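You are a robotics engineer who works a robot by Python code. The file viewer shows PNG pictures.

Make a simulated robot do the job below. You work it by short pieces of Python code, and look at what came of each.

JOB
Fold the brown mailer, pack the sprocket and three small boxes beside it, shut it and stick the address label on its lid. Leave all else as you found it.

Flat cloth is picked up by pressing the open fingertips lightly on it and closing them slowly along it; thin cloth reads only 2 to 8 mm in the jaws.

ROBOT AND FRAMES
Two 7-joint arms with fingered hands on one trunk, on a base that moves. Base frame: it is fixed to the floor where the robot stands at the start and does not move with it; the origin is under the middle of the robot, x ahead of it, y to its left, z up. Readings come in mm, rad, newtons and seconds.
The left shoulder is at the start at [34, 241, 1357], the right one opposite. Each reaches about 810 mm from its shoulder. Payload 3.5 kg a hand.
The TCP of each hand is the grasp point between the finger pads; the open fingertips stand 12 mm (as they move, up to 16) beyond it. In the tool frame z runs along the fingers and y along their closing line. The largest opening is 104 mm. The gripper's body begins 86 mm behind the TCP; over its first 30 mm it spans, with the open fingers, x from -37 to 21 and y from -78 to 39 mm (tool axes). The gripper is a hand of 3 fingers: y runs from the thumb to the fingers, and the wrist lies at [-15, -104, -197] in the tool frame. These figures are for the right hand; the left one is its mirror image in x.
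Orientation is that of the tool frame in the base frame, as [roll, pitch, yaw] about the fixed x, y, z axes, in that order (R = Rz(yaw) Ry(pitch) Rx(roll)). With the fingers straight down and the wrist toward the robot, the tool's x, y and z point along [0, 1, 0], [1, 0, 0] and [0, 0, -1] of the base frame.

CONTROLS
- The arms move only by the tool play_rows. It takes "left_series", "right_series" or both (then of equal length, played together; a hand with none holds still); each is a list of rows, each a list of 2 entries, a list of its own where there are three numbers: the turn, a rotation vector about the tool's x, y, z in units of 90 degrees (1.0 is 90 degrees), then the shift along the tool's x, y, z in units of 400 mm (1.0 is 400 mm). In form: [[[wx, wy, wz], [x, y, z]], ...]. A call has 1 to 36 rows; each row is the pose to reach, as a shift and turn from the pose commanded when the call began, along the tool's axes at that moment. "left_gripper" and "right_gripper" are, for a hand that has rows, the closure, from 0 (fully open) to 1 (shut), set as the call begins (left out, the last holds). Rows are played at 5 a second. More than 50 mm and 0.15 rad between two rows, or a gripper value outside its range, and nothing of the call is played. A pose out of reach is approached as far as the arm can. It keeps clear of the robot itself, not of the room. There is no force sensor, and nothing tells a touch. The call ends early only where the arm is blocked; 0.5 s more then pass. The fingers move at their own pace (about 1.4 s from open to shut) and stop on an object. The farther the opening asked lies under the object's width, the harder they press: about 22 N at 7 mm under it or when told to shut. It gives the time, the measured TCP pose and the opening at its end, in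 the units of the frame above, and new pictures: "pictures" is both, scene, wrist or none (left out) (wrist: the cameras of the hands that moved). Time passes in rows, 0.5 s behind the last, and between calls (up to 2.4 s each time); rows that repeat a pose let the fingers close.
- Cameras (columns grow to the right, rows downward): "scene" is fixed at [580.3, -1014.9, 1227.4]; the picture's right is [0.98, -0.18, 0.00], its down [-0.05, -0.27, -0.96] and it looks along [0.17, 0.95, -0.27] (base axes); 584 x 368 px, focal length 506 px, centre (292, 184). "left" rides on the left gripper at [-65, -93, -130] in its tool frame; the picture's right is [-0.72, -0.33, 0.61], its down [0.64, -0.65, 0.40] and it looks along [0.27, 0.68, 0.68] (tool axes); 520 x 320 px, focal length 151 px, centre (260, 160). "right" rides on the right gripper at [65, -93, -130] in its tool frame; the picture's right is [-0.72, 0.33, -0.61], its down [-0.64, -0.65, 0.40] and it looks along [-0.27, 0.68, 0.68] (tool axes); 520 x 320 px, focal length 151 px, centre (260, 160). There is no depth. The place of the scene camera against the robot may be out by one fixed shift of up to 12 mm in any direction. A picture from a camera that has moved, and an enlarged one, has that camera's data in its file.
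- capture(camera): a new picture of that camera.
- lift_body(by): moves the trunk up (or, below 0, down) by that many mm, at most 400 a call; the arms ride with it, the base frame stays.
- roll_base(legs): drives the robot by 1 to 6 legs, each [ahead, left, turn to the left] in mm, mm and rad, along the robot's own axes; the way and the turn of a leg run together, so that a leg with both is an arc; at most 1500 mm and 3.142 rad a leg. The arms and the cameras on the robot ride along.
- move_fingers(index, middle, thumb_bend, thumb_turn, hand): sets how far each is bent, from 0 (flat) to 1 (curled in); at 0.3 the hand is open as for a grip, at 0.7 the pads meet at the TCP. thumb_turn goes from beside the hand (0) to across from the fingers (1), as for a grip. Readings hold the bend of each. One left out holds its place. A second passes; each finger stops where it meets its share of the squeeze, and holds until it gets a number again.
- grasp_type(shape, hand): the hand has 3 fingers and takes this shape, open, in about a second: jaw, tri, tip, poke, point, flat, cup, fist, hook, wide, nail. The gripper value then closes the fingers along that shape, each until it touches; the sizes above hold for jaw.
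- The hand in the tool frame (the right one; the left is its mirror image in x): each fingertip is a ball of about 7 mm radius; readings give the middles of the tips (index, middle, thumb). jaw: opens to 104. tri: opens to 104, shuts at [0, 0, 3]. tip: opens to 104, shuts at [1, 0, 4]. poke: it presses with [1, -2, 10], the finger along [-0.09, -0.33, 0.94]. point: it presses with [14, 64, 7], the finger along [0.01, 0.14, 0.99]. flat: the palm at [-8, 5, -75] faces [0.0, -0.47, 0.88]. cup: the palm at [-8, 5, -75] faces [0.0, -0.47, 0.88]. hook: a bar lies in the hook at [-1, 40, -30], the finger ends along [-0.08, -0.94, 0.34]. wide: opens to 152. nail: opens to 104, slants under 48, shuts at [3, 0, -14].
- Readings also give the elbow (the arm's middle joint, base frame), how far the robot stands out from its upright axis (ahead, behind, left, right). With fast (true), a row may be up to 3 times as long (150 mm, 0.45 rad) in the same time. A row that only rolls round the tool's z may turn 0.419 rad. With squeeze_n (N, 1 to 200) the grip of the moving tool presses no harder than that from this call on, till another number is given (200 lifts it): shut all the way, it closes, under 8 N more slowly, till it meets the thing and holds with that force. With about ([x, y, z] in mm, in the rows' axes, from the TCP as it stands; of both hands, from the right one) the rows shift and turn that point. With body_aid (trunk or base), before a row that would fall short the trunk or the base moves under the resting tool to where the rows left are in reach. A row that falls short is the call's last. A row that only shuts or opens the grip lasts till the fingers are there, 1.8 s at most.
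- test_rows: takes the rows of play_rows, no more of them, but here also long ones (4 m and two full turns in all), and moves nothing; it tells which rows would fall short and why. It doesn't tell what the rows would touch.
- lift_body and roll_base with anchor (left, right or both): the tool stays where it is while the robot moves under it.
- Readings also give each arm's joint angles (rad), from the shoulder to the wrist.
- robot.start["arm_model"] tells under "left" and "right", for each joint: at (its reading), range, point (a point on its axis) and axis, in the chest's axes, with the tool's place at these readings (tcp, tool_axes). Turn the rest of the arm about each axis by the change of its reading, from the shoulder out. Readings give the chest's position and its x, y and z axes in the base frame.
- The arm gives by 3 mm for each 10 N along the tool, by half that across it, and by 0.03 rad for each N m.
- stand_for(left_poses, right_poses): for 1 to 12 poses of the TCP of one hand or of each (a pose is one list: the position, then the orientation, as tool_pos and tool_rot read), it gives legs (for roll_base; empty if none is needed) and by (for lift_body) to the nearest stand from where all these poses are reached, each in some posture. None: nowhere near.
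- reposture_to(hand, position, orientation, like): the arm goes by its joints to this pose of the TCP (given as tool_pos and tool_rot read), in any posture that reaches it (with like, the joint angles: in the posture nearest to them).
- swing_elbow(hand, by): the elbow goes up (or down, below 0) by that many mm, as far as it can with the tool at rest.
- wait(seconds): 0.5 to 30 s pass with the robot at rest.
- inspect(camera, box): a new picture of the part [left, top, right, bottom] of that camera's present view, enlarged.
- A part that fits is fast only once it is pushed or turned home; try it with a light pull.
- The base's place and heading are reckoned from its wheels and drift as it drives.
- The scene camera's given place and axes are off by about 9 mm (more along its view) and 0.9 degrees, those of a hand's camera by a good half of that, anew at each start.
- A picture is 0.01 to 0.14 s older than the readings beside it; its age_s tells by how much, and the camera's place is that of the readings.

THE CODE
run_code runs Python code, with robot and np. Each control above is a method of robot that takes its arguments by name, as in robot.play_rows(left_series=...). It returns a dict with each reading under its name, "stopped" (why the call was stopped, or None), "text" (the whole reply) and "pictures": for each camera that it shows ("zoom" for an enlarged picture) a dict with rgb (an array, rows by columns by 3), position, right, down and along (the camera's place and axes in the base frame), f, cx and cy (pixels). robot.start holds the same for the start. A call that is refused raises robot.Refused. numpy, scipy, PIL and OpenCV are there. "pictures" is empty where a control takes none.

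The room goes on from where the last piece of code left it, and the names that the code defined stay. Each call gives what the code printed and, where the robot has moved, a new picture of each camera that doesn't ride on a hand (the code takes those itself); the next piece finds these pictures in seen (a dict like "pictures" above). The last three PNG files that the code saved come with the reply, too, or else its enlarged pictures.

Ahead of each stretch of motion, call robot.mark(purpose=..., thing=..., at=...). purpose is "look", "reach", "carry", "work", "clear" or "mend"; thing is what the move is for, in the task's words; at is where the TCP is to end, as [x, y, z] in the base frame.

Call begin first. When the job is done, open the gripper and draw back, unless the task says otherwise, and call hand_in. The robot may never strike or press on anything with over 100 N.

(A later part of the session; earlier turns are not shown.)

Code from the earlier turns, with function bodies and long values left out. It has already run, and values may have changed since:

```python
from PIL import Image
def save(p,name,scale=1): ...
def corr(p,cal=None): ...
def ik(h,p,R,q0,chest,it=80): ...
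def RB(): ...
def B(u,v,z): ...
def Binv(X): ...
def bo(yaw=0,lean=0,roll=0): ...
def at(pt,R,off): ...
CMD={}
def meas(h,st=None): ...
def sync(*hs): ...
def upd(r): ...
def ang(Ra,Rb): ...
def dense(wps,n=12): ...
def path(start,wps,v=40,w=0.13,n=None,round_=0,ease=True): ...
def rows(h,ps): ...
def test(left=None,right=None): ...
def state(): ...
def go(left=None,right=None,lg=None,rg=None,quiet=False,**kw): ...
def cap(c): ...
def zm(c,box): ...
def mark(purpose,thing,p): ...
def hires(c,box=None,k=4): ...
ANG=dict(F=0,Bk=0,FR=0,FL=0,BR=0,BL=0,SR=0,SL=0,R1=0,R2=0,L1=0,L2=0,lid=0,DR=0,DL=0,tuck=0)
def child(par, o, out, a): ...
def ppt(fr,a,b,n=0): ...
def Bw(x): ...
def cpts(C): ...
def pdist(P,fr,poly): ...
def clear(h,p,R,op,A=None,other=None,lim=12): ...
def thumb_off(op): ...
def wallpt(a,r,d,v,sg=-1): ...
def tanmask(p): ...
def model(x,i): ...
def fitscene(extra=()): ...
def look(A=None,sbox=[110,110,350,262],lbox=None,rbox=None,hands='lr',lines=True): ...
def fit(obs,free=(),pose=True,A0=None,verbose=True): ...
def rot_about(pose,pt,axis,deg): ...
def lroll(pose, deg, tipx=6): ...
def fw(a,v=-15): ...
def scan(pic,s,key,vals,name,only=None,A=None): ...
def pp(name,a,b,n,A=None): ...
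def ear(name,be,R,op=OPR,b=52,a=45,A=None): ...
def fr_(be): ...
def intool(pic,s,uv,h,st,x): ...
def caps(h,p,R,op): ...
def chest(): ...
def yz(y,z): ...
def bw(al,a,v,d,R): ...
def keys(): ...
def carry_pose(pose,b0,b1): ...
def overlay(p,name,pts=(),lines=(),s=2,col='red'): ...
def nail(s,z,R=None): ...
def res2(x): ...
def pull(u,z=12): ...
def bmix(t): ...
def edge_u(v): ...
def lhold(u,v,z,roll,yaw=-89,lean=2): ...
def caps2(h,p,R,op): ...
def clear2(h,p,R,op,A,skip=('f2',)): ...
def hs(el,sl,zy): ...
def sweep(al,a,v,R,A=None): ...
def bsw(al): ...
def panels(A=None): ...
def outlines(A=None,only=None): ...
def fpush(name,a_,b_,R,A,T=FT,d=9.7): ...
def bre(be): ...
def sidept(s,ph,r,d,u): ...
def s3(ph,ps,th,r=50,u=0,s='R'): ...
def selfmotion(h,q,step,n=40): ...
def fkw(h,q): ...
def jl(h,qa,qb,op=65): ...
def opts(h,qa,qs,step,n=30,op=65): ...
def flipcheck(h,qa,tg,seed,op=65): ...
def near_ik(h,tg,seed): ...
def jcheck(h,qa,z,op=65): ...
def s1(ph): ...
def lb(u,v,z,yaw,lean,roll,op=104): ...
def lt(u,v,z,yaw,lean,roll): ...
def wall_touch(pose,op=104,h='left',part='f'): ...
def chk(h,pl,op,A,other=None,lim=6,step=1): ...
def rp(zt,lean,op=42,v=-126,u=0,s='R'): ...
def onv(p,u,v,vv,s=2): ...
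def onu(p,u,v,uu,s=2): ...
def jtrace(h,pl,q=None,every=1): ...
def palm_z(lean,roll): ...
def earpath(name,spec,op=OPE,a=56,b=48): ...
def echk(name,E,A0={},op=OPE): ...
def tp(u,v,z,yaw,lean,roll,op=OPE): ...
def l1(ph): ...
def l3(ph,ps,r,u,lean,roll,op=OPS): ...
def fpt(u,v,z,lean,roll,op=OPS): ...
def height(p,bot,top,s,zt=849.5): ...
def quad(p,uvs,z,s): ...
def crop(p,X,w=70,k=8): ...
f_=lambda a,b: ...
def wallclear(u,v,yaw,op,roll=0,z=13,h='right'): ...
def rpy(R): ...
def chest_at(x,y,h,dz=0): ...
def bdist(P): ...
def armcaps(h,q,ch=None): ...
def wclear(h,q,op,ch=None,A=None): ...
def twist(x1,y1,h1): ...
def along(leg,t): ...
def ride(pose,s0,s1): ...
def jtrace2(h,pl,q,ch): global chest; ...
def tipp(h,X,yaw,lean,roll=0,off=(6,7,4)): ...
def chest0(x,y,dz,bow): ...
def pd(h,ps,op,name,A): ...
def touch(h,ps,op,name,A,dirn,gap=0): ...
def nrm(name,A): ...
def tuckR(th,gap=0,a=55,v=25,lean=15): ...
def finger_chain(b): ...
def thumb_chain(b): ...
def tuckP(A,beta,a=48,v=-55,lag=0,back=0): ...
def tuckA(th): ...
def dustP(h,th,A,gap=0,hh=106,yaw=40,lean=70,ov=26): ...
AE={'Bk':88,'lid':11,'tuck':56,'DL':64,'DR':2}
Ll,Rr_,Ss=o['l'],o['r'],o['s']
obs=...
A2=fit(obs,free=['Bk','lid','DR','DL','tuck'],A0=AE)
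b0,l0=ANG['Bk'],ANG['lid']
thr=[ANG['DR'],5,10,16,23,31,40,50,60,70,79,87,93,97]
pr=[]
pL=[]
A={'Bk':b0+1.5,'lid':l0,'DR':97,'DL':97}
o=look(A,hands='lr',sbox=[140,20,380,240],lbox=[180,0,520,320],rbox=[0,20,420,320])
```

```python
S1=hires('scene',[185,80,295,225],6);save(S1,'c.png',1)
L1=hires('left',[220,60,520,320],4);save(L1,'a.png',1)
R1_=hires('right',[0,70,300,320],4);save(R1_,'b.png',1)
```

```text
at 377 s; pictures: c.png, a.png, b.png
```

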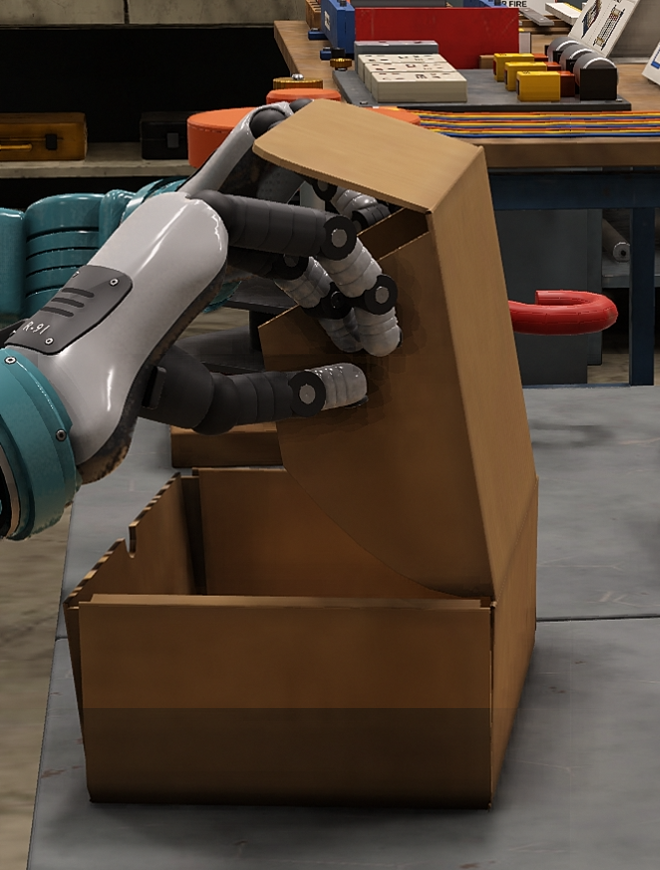

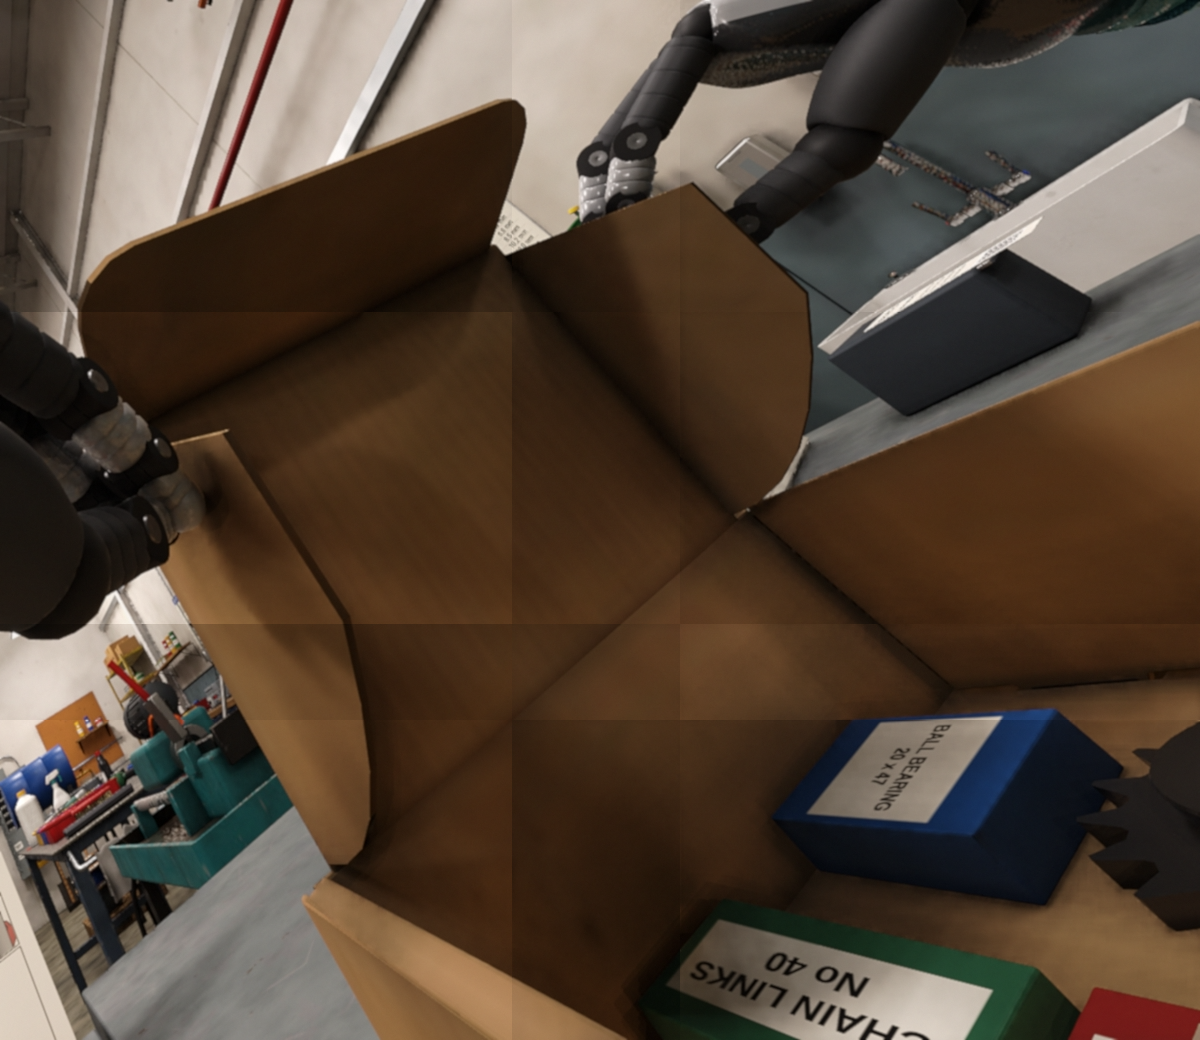

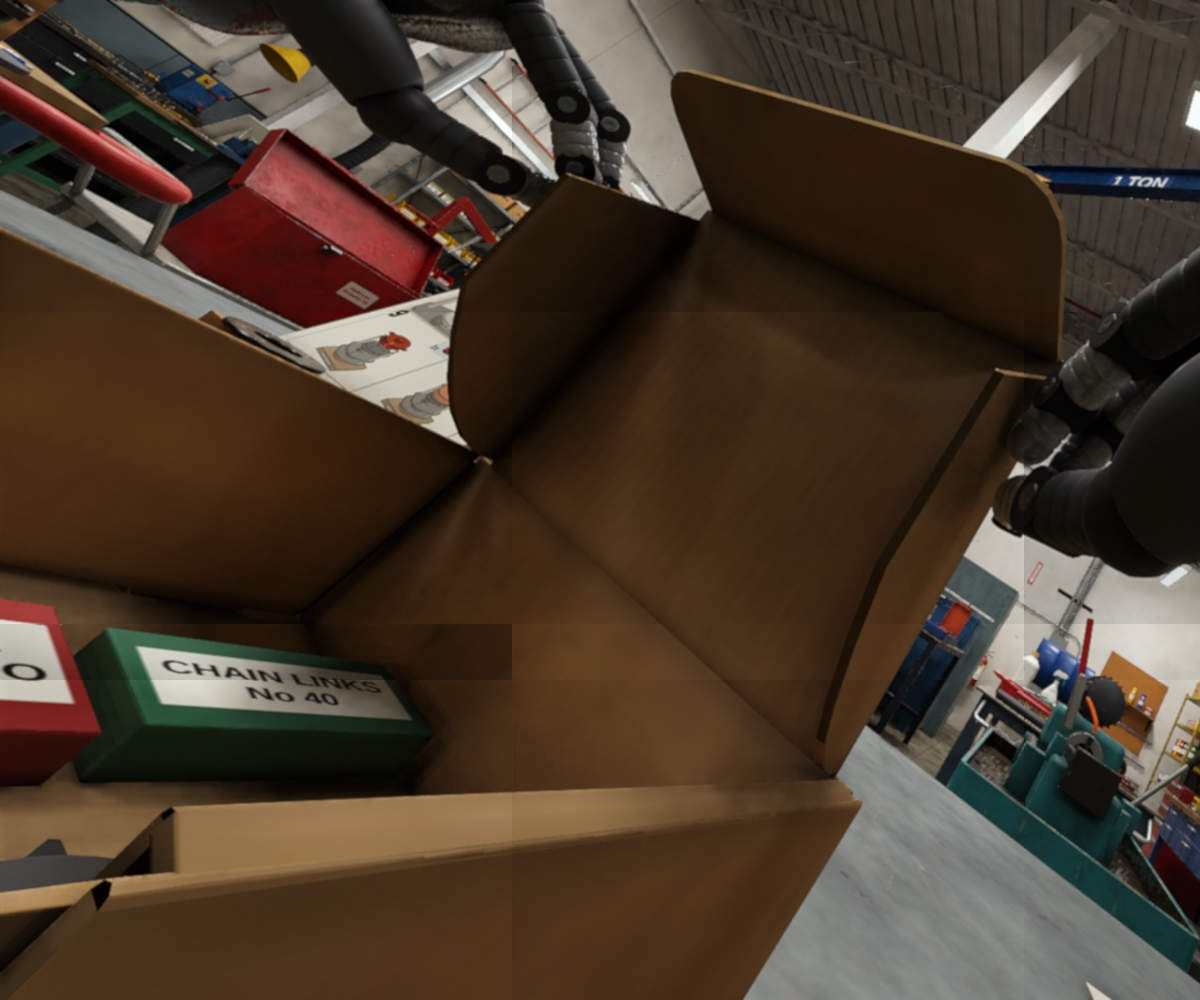

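```python
obs=[(S1,1,'SR',-2,-78,-3,(90,801)),(S1,1,'SR',-2,78,-3,(490,807)),(S1,1,'SR',77,-78,-3,(79,604)),(S1,1,'SR',77,78,-3,(491,609)),(S1,1,'F',77.5,-114,-1.5,(179,475)),(S1,1,'F',77.5,114,-1.5,(66,600)),
(S1,1,'DR',70,117,-3,(259,327)),(S1,1,'DR',70,62,-3,(283,467)),(S1,1,'lid',149,-107,-1.5,(433,211)),(S1,1,'lid',149,107,-3,(484,147)),(S1,1,'tuck',73,83,-3,(314,99)),(S1,1,'SL',77,-78,-3,(538,477)),
(L1,1,'lid',149,-107,0,(494,245)),(L1,1,'lid',0,107,0,(335,866)),(L1,1,'lid',0,-107,0,(738,515)),(L1,1,'DR',70,117,0,(693,184)),(L1,1,'DR',70,62,0,(808,293)),(L1,1,'DL',70,-117,-1.5,(226,432)),(L1,1,'DL',70,-62,-1.5,(347,620)),(L1,1,'tuck',73,-83,0,(507,100)),(L1,1,'SL',77,-78,-3,(303,901)),
(R1_,1,'tuck',73,83,-1.5,(688,72)),(R1_,1,'tuck',73,-83,-1.5,(1008,163)),(R1_,1,'lid',149,-107,0,(1060,360)),(R1_,1,'lid',149,107,0,(710,212)),(R1_,1,'DR',70,117,-1.5,(999,371)),(R1_,1,'DR',70,62,-1.5,(880,567)),(R1_,1,'DL',70,-117,0,(567,175)),(R1_,1,'DL',70,-62,0,(463,285)),(R1_,1,'lid',0,107,0,(490,462)),(R1_,1,'SR',77,78,-3,(861,801)),(R1_,1,'SR',77,-78,-3,(103,900))]
A2=fit(obs,free=['F','Bk','lid','DR','DL','tuck'],A0={'DR':90,'DL':97});ANG.update(A2);state()
print(pd('left',meas('left'),-6,'DL',None),pd('right',meas('right'),4,'DR',None))
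overlay(corr(L1),'a.png',[],outlines(),s=1);overlay(corr(R1_),'b.png',[],outlines(),s=1)
```

```text
box [679.  225.2 852.5] -12.9 {'F': 84.2, 'Bk': 92.2, 'lid': 5.3, 'DR': 80.4, 'DL': 107.7, 'tuck': 66.1} res [ 1.2 -0.2  1.8  0.5  2.  -0.2  0.8  0.5 -0.2 -1.9  0.  -0.3 -1.4 -0.  -1.7  1.7  0.4  0.8  2.6  0.1  1.2 -0.5  0.9 -1.7 -3.   0.6 -1.7  1.1 -1.2
  1.1 -3.  -3.1  2.1 -0.4 -1.1 -2.   0.5 -0.4 -2.1 -1.3 -3.7 -1.2 -3.1 -0.4 -0.   0.3  2.3  3.6 -1.   2.  -0.3  0.9 -2.8  3.4  0.4  1.8 -3.2  2.3
 -3.   3.6 -0.6  4.3 -2.   5.3]
left box [ 11.9 112.1 174.3] err [ 0.9  2.5 -1.8] rot 0.2 open 3.3 tips [[11.3, 103.8, 177.4], [20.6, 120.4, 177.6], [12.2, 113.2, 179.0]]
right box [  23.8 -131.6  175.5] err [-0.8 -2.2 -0.6] rot 0.2 open 4.5 tips [[24.7, -123.6, 182.3], [36.3, -135.0, 182.1], [23.0, -131.7, 165.3]]
(np.float64(1.2908472981782584), 'f1', array([  47., -124.])) (np.float64(-0.9547439478764623), 'f1', array([ 39., 128.]))
at 377 s; pictures: a.png, b.png
```

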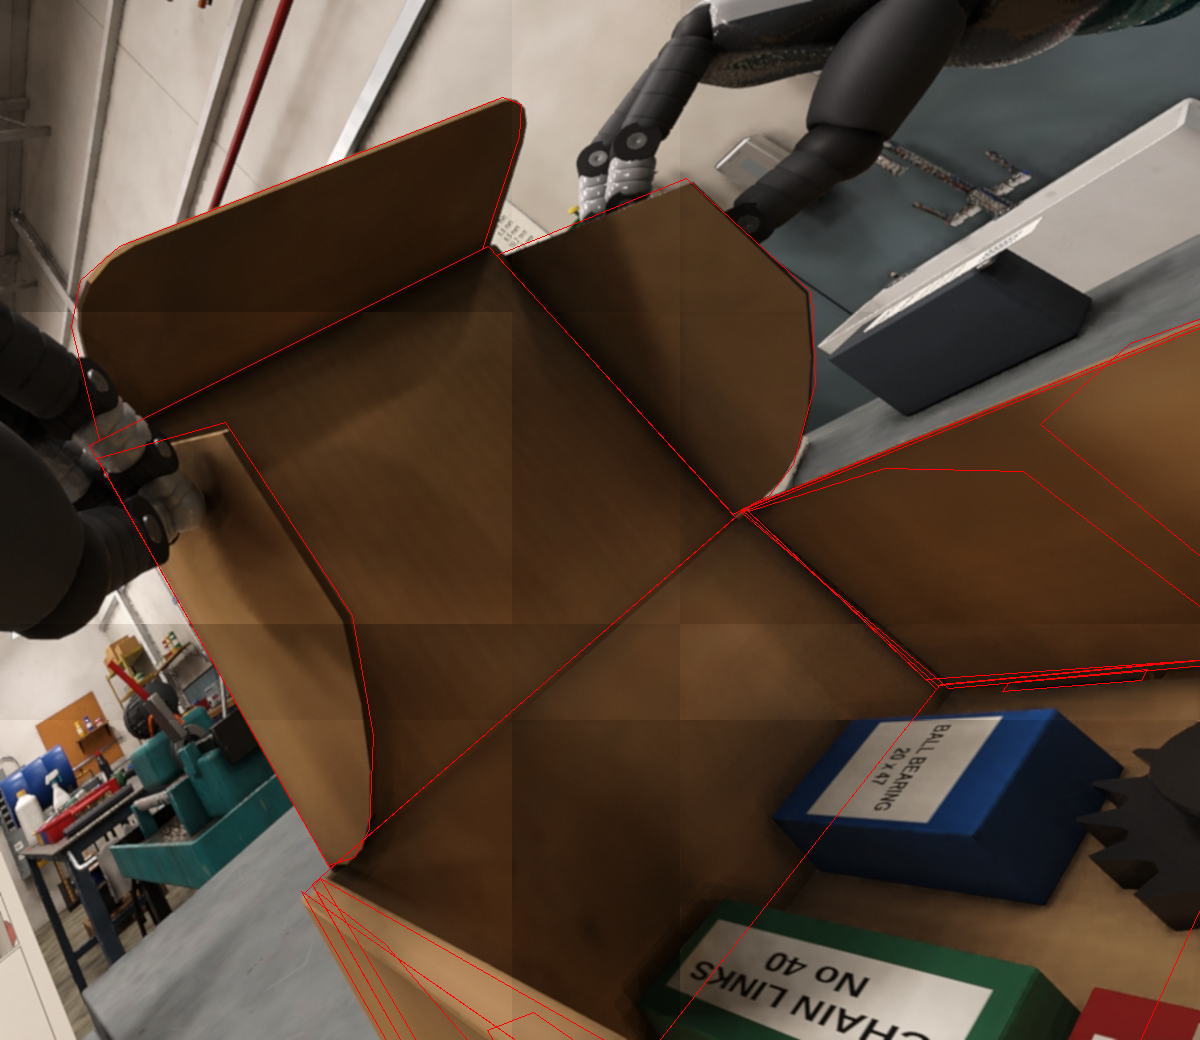

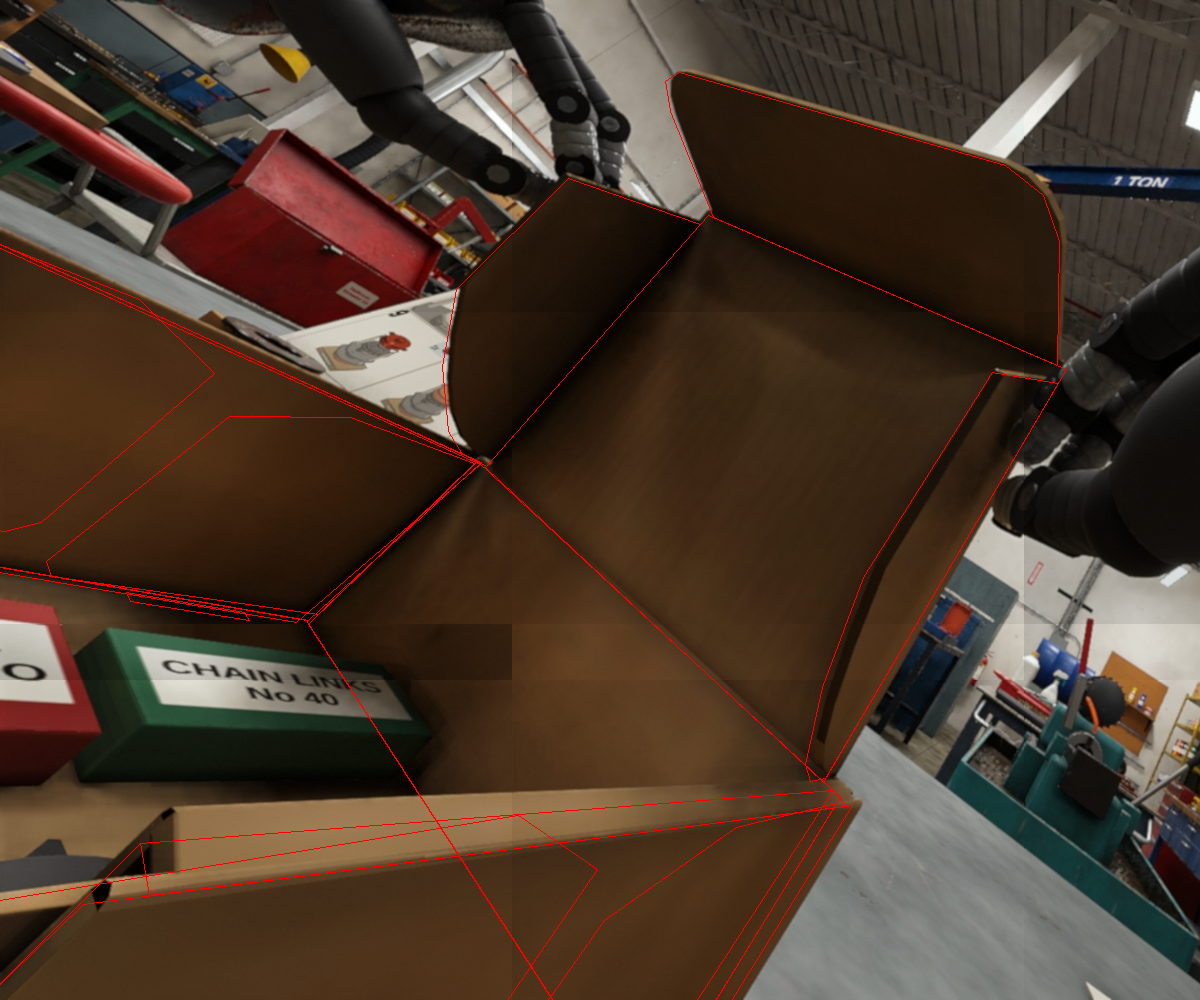

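```python
def sh(h,du,dv,dz): return (CMD[h][0]+RB()@np.array([du,dv,dz],float),CMD[h][1])
pr=[sh('right',5,1,1),sh('right',10,4,2),sh('right',11,9,2),sh('right',11,13,2)]
pL=[sh('left',4,0,1),sh('left',8,0,2),sh('left',8,0,2),sh('left',8,0,2)]
go(pL,pr)
A={'Bk':90,'lid':3,'DR':97,'DL':108}
S1=hires('scene',[185,80,295,225],6);overlay(corr(S1),'c.png',[],outlines(A),s=1)
L1=hires('left',[220,60,520,320],4);overlay(corr(L1),'a.png',[],outlines(A),s=1)
R1_=hires('right',[0,70,300,320],4);overlay(corr(R1_),'b.png',[],outlines(A),s=1)
```

```text
left box [ 19.7 110.6 177.4] err [ 0.4  1.  -0.7] rot 0.2 open 3.3 tips [[19.1, 102.3, 180.5], [28.5, 118.9, 180.7], [20.1, 111.7, 182.1]]
right box [  34.8 -117.4  178.5] err [-0.5 -1.   0.4] rot 0.1 open 3.7 tips [[36.4, -107.2, 185.9], [47.3, -120.8, 185.0], [34.0, -117.5, 168.3]]
at 379 s; pictures: scene, c.png, a.png, b.png
```

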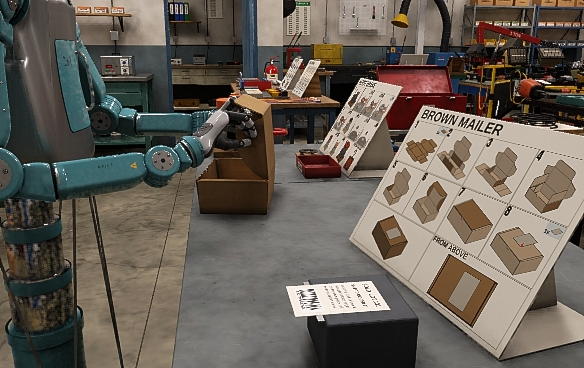

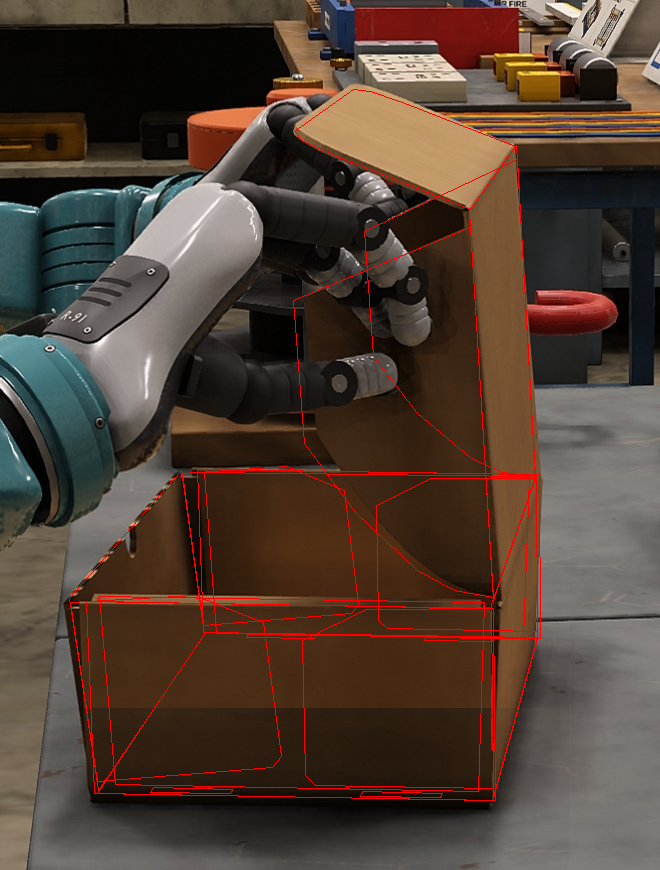

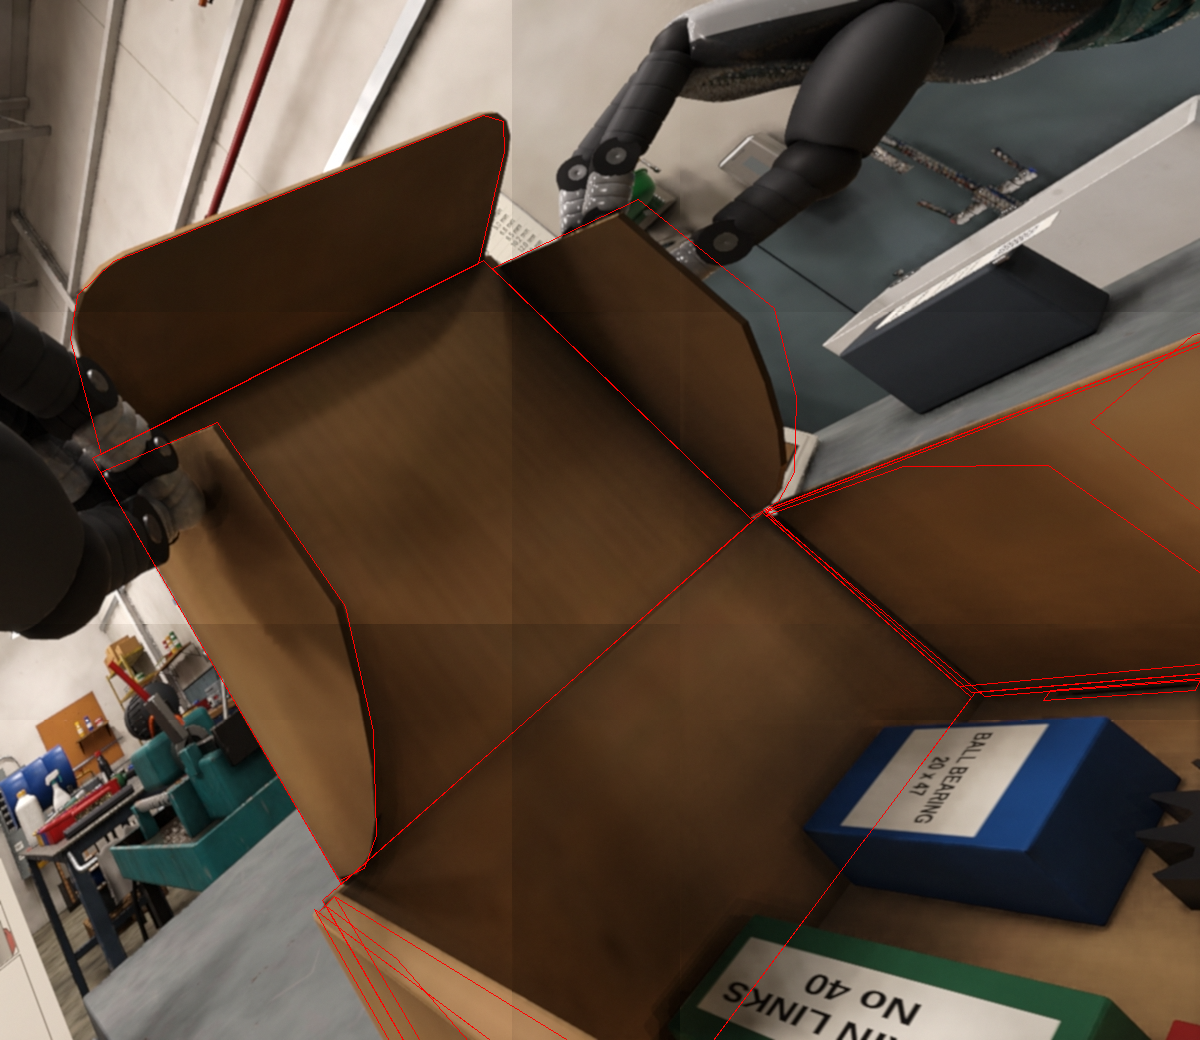

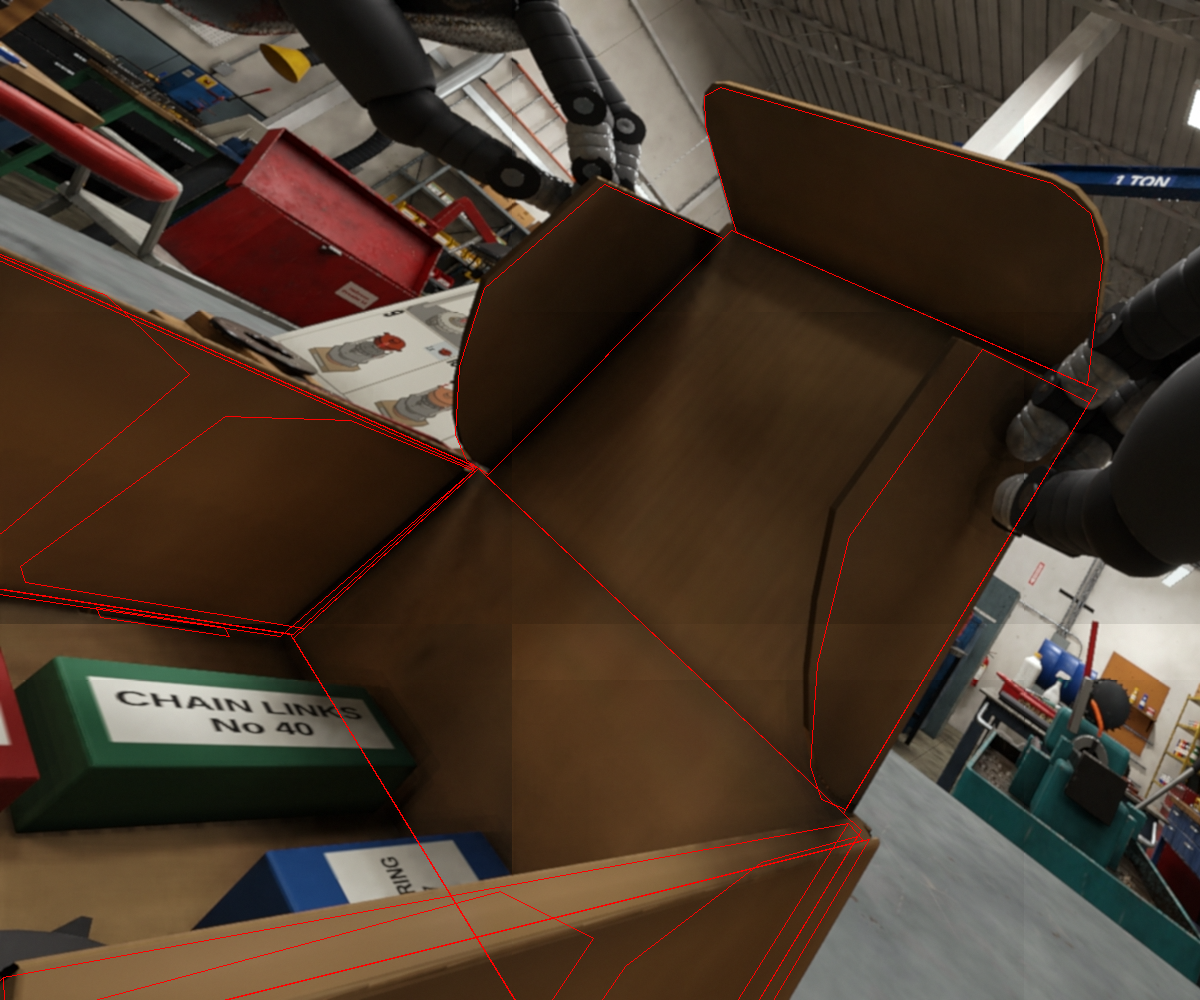

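```python
ANG.update(Bk=90,lid=3,DR=104,DL=108)
def lowP(h,phi,out):
    s=1 if h=='right' else -1;t=(phi-3)/45
    c=CMD[h][0]+CMD[h][1]@np.array([6*s,7,4.]);q=Binv(c)-[77,0,77.5];a=np.radians(phi-3)
    q=np.array([q[0]*np.cos(a)-q[2]*np.sin(a),q[1]-s*out*min(1,t*1.5),q[0]*np.sin(a)+q[2]*np.cos(a)])+[77-2.5*min(1,t*3),0,77.5]
    return B(*q)-CMD[h][1]@np.array([6*s,7,4.]),CMD[h][1]
phis=[6,11,17,23,29,35,41,45,48,51]
for ph in phis:
    A={'Bk':92,'lid':ph-2,'DR':101,'DL':101};a,b=lowP('left',ph,6),lowP('right',ph,2)
    print(ph,Binv(a[0]).round(),Binv(b[0]).round(),clear('left',*a,-4,A,lim=12),clear('right',*b,4,A,lim=12))
pL=[lowP('left',p,6) for p in phis[:-1]];pr=[lowP('right',p,2) for p in phis[:-1]];test(pL,pr)
```

```text
6 [ 14. 110. 175.] [  29. -117.  176.] {'DL': ('f', -6)} {'DR': ('f', -4), 'tuck': ('f', 12)}
11 [  4. 111. 169.] [  19. -117.  171.] {'DL': ('f', -5), 'tuck': ('f', 12)} {'DR': ('f', -3), 'tuck': ('f', 10)}
17 [ -7. 112. 161.] [   8. -117.  165.] {'DL': ('f', -4), 'tuck': ('f', 10)} {'DR': ('f', -3), 'tuck': ('f', 9)}
23 [-16. 113. 153.] [  -1. -118.  157.] {'DL': ('f', -3), 'tuck': ('f', 9)} {'DR': ('f', -3), 'tuck': ('f', 9)}
29 [-24. 115. 143.] [ -10. -118.  149.] {'DL': ('f', -3), 'tuck': ('f', 8)} {'DR': ('f', -3), 'tuck': ('f', 9)}
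35 [-30. 115. 132.] [ -17. -118.  140.] {'DL': ('f', -2), 'tuck': ('f', 8)} {'DR': ('f', -3), 'tuck': ('f', 8)}
41 [-36. 115. 121.] [ -24. -118.  130.] {'DL': ('f', -2), 'tuck': ('f', 7)} {'DR': ('f', -3), 'tuck': ('f', 8)}
45 [-39. 115. 113.] [ -28. -118.  123.] {'FL': ('t1', 8), 'DL': ('f', -3), 'tuck': ('f', 7), 'SL': ('t1', 8), 'L1': ('t1', 6)} {'lid': ('f', 12), 'DR': ('f', -3), 'tuck': ('f', 8)}
48 [-41. 115. 107.] [ -30. -118.  118.] {'FL': ('t1', 3), 'DL': ('f', -3), 'tuck': ('f', 7), 'SL': ('t1', 2), 'L1': ('t1', 2), 'L2': ('t1', 8)} {'lid': ('f', 10), 'DR': ('f', -4), 'tuck': ('f', 8), 'R1': ('t1', 11)}
51 [-43. 115. 101.] [ -32. -118.  112.] {'FL': ('t1', 0), 'DL': ('f', -3), 'tuck': ('f', 7), 'SL': ('t1', -2), 'L1': ('t1', -1), 'L2': ('t1', 5)} {'FR': ('t1', 9), 'lid': ('f', 8), 'DR': ('f', -4), 'tuck': ('f', 8), 'SR': ('t1', 8), 'R1': ('t1', 8)}
every row is in reach
left fingertips at the last pose, as now bent (base frame): [[662.0, 341.0, 963.0], [675.0, 354.0, 963.0], [665.0, 350.0, 964.0]]
right fingertips at the last pose, as now bent (base frame): [[628.0, 127.0, 978.0], [635.0, 111.0, 977.0], [623.0, 117.0, 959.0]]
at 379 s; pictures: scene
```

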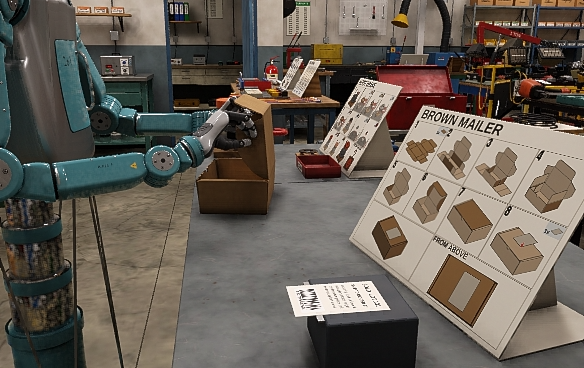

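```python
mark('work','shut the lid of the mailer',pr[-1][0])
go(pL,pr)
A={'Bk':92,'lid':46,'DR':101,'DL':101}
S1=hires('scene',[175,90,295,225],6);overlay(corr(S1),'c.png',[],outlines(A),s=1)
L1=hires('left',[220,20,520,320],3);overlay(corr(L1),'a.png',[],outlines(A),s=1)
R1_=hires('right',[0,20,300,320],3);overlay(corr(R1_),'b.png',[],outlines(A),s=1)
```

```text
left box [-41.6 117.1 106. ] err [ 0.1  1.6 -1.4] rot 0.2 open 3.3 tips [[-41.5, 108.3, 111.3], [-32.8, 125.4, 109.3], [-41.2, 118.2, 110.7]]
right box [ -29.7 -117.5  117.3] err [ 0.5  0.7 -0.4] rot 0.2 open 3.6 tips [[-28.9, -108.0, 124.3], [-17.2, -120.9, 123.8], [-30.5, -117.6, 107.1]]
at 382 s; pictures: scene, c.png, a.png, b.png
```

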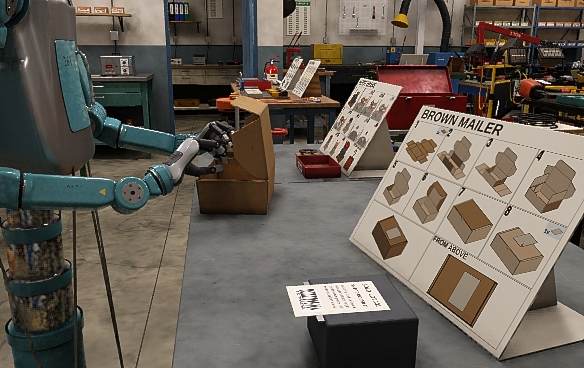

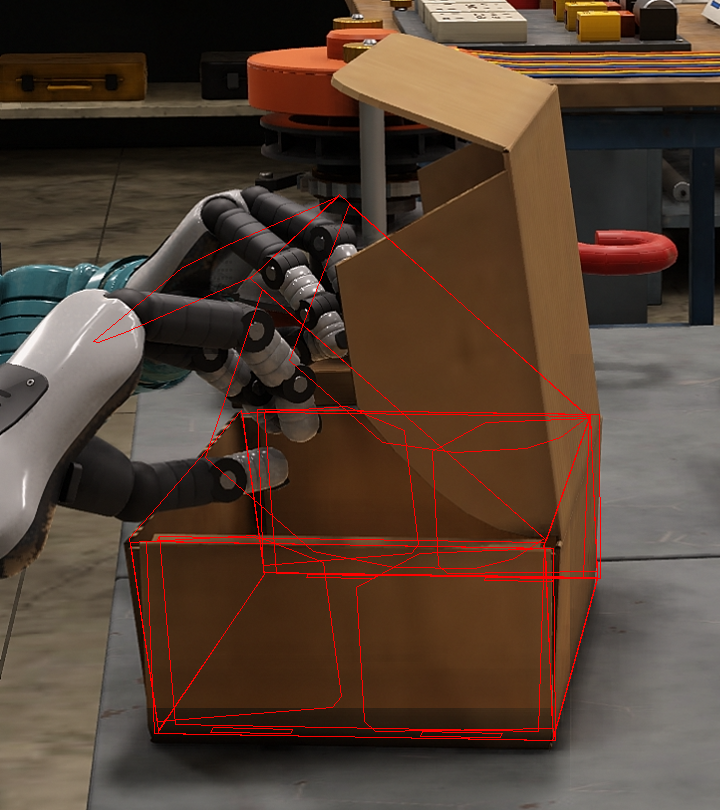

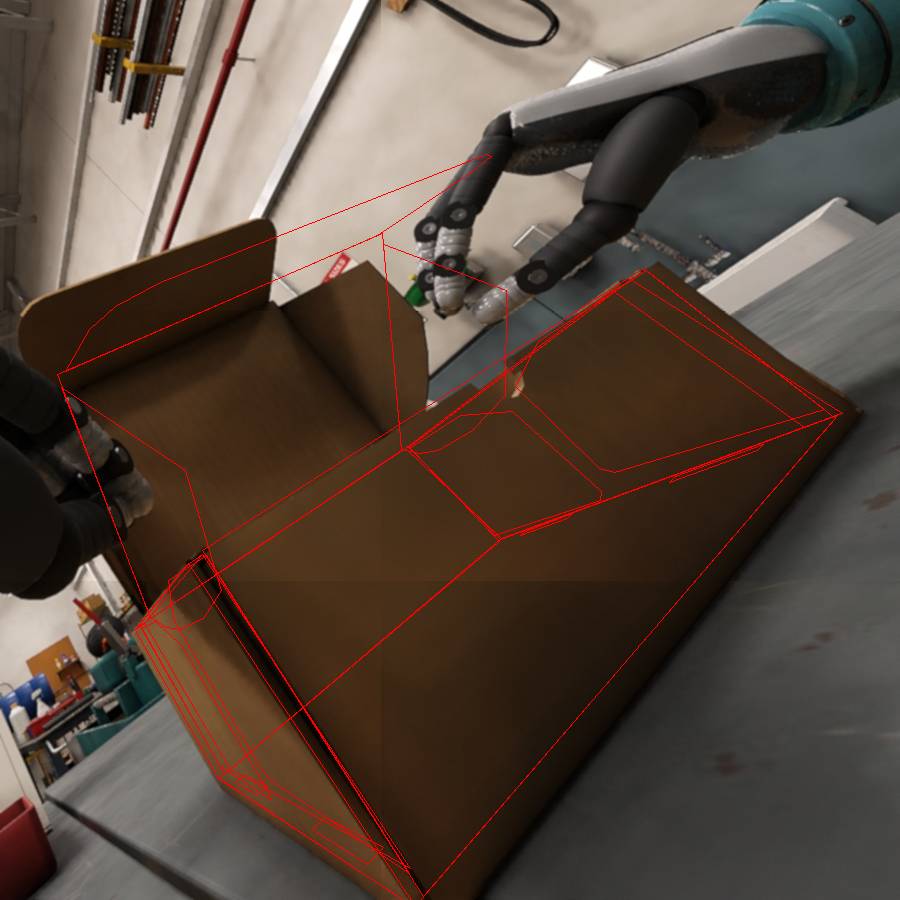

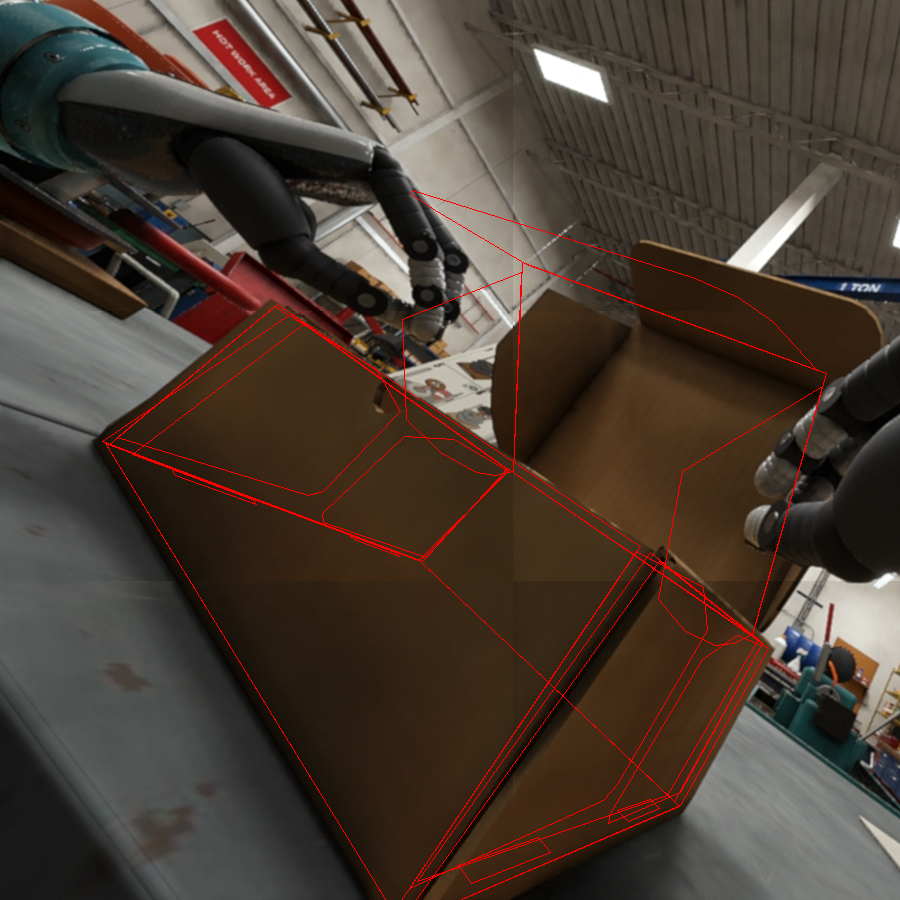

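```python
obs=[(S1,1,'SR',-2,-78,-3,(151,741)),(S1,1,'SR',-2,78,-3,(551,747)),(S1,1,'SR',77,-78,-3,(139,544)),(S1,1,'SR',77,78,-3,(552,549)),(S1,1,'F',77.5,-114,-1.5,(239,415)),(S1,1,'F',77.5,114,-1.5,(126,540)),
(S1,1,'DR',70,117,-3,(337,262)),(S1,1,'DR',70,62,-3,(358,407)),(S1,1,'lid',149,-107,-1.5,(507,152)),(S1,1,'lid',149,107,-3,(557,86)),(S1,1,'tuck',73,83,-3,(392,33)),(S1,1,'SL',77,-78,-3,(599,417)),(S1,1,'DL',70,-117,0,(419,170)),
(L1,1,'lid',149,-107,0,(271,300)),(L1,1,'DR',70,117,0,(367,261)),(L1,1,'DR',70,62,0,(422,321)),(L1,1,'tuck',73,-83,0,(259,219)),
(R1_,1,'tuck',73,83,-1.5,(645,241)),(R1_,1,'lid',149,107,0,(641,320)),(R1_,1,'DL',70,-117,0,(547,290)),(R1_,1,'DL',70,-62,0,(497,358))]
A2=fit(obs,free=['F','Bk','lid','DR','DL','tuck'],A0={'DR':80,'DL':80,'lid':6});ANG.update(A2)
z=zm('scene',[240,165,280,190]);save(z,'c.png',2)
z=hires('right',[220,190,290,250],6);im=np.clip(z['rgb'].astype(float)*2.2,0,255).astype(np.uint8);Image.fromarray(im).resize((1050,900),Image.LANCZOS).save('b.png')
z=hires('left',[240,190,310,250],6);im=np.clip(z['rgb'].astype(float)*2.2,0,255).astype(np.uint8);Image.fromarray(im).resize((1050,900),Image.LANCZOS).save('a.png')
```

```text
box [678.  224.4 852.5] -12.9 {'F': 84.9, 'Bk': 88.1, 'lid': 9.0, 'DR': 74.0, 'DL': 79.5, 'tuck': 64.3} res [-0.2  0.2  0.6  0.8  1.1  0.1 -0.4  0.8 -0.2 -1.8  0.  -0.1 -1.8  2.6 -1.4  2.8  0.9  0.5  2.7  0.6  0.1 -0.6 -0.4 -1.5 -1.6  2.   1.5  1.6 -1.
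  0.6  1.2  1.   0.5 -0.7 -0.3  0.4 -2.7  4.4  1.9  1.  -1.6 -4.9]
at 382 s; pictures: c.png, b.png, a.png
```

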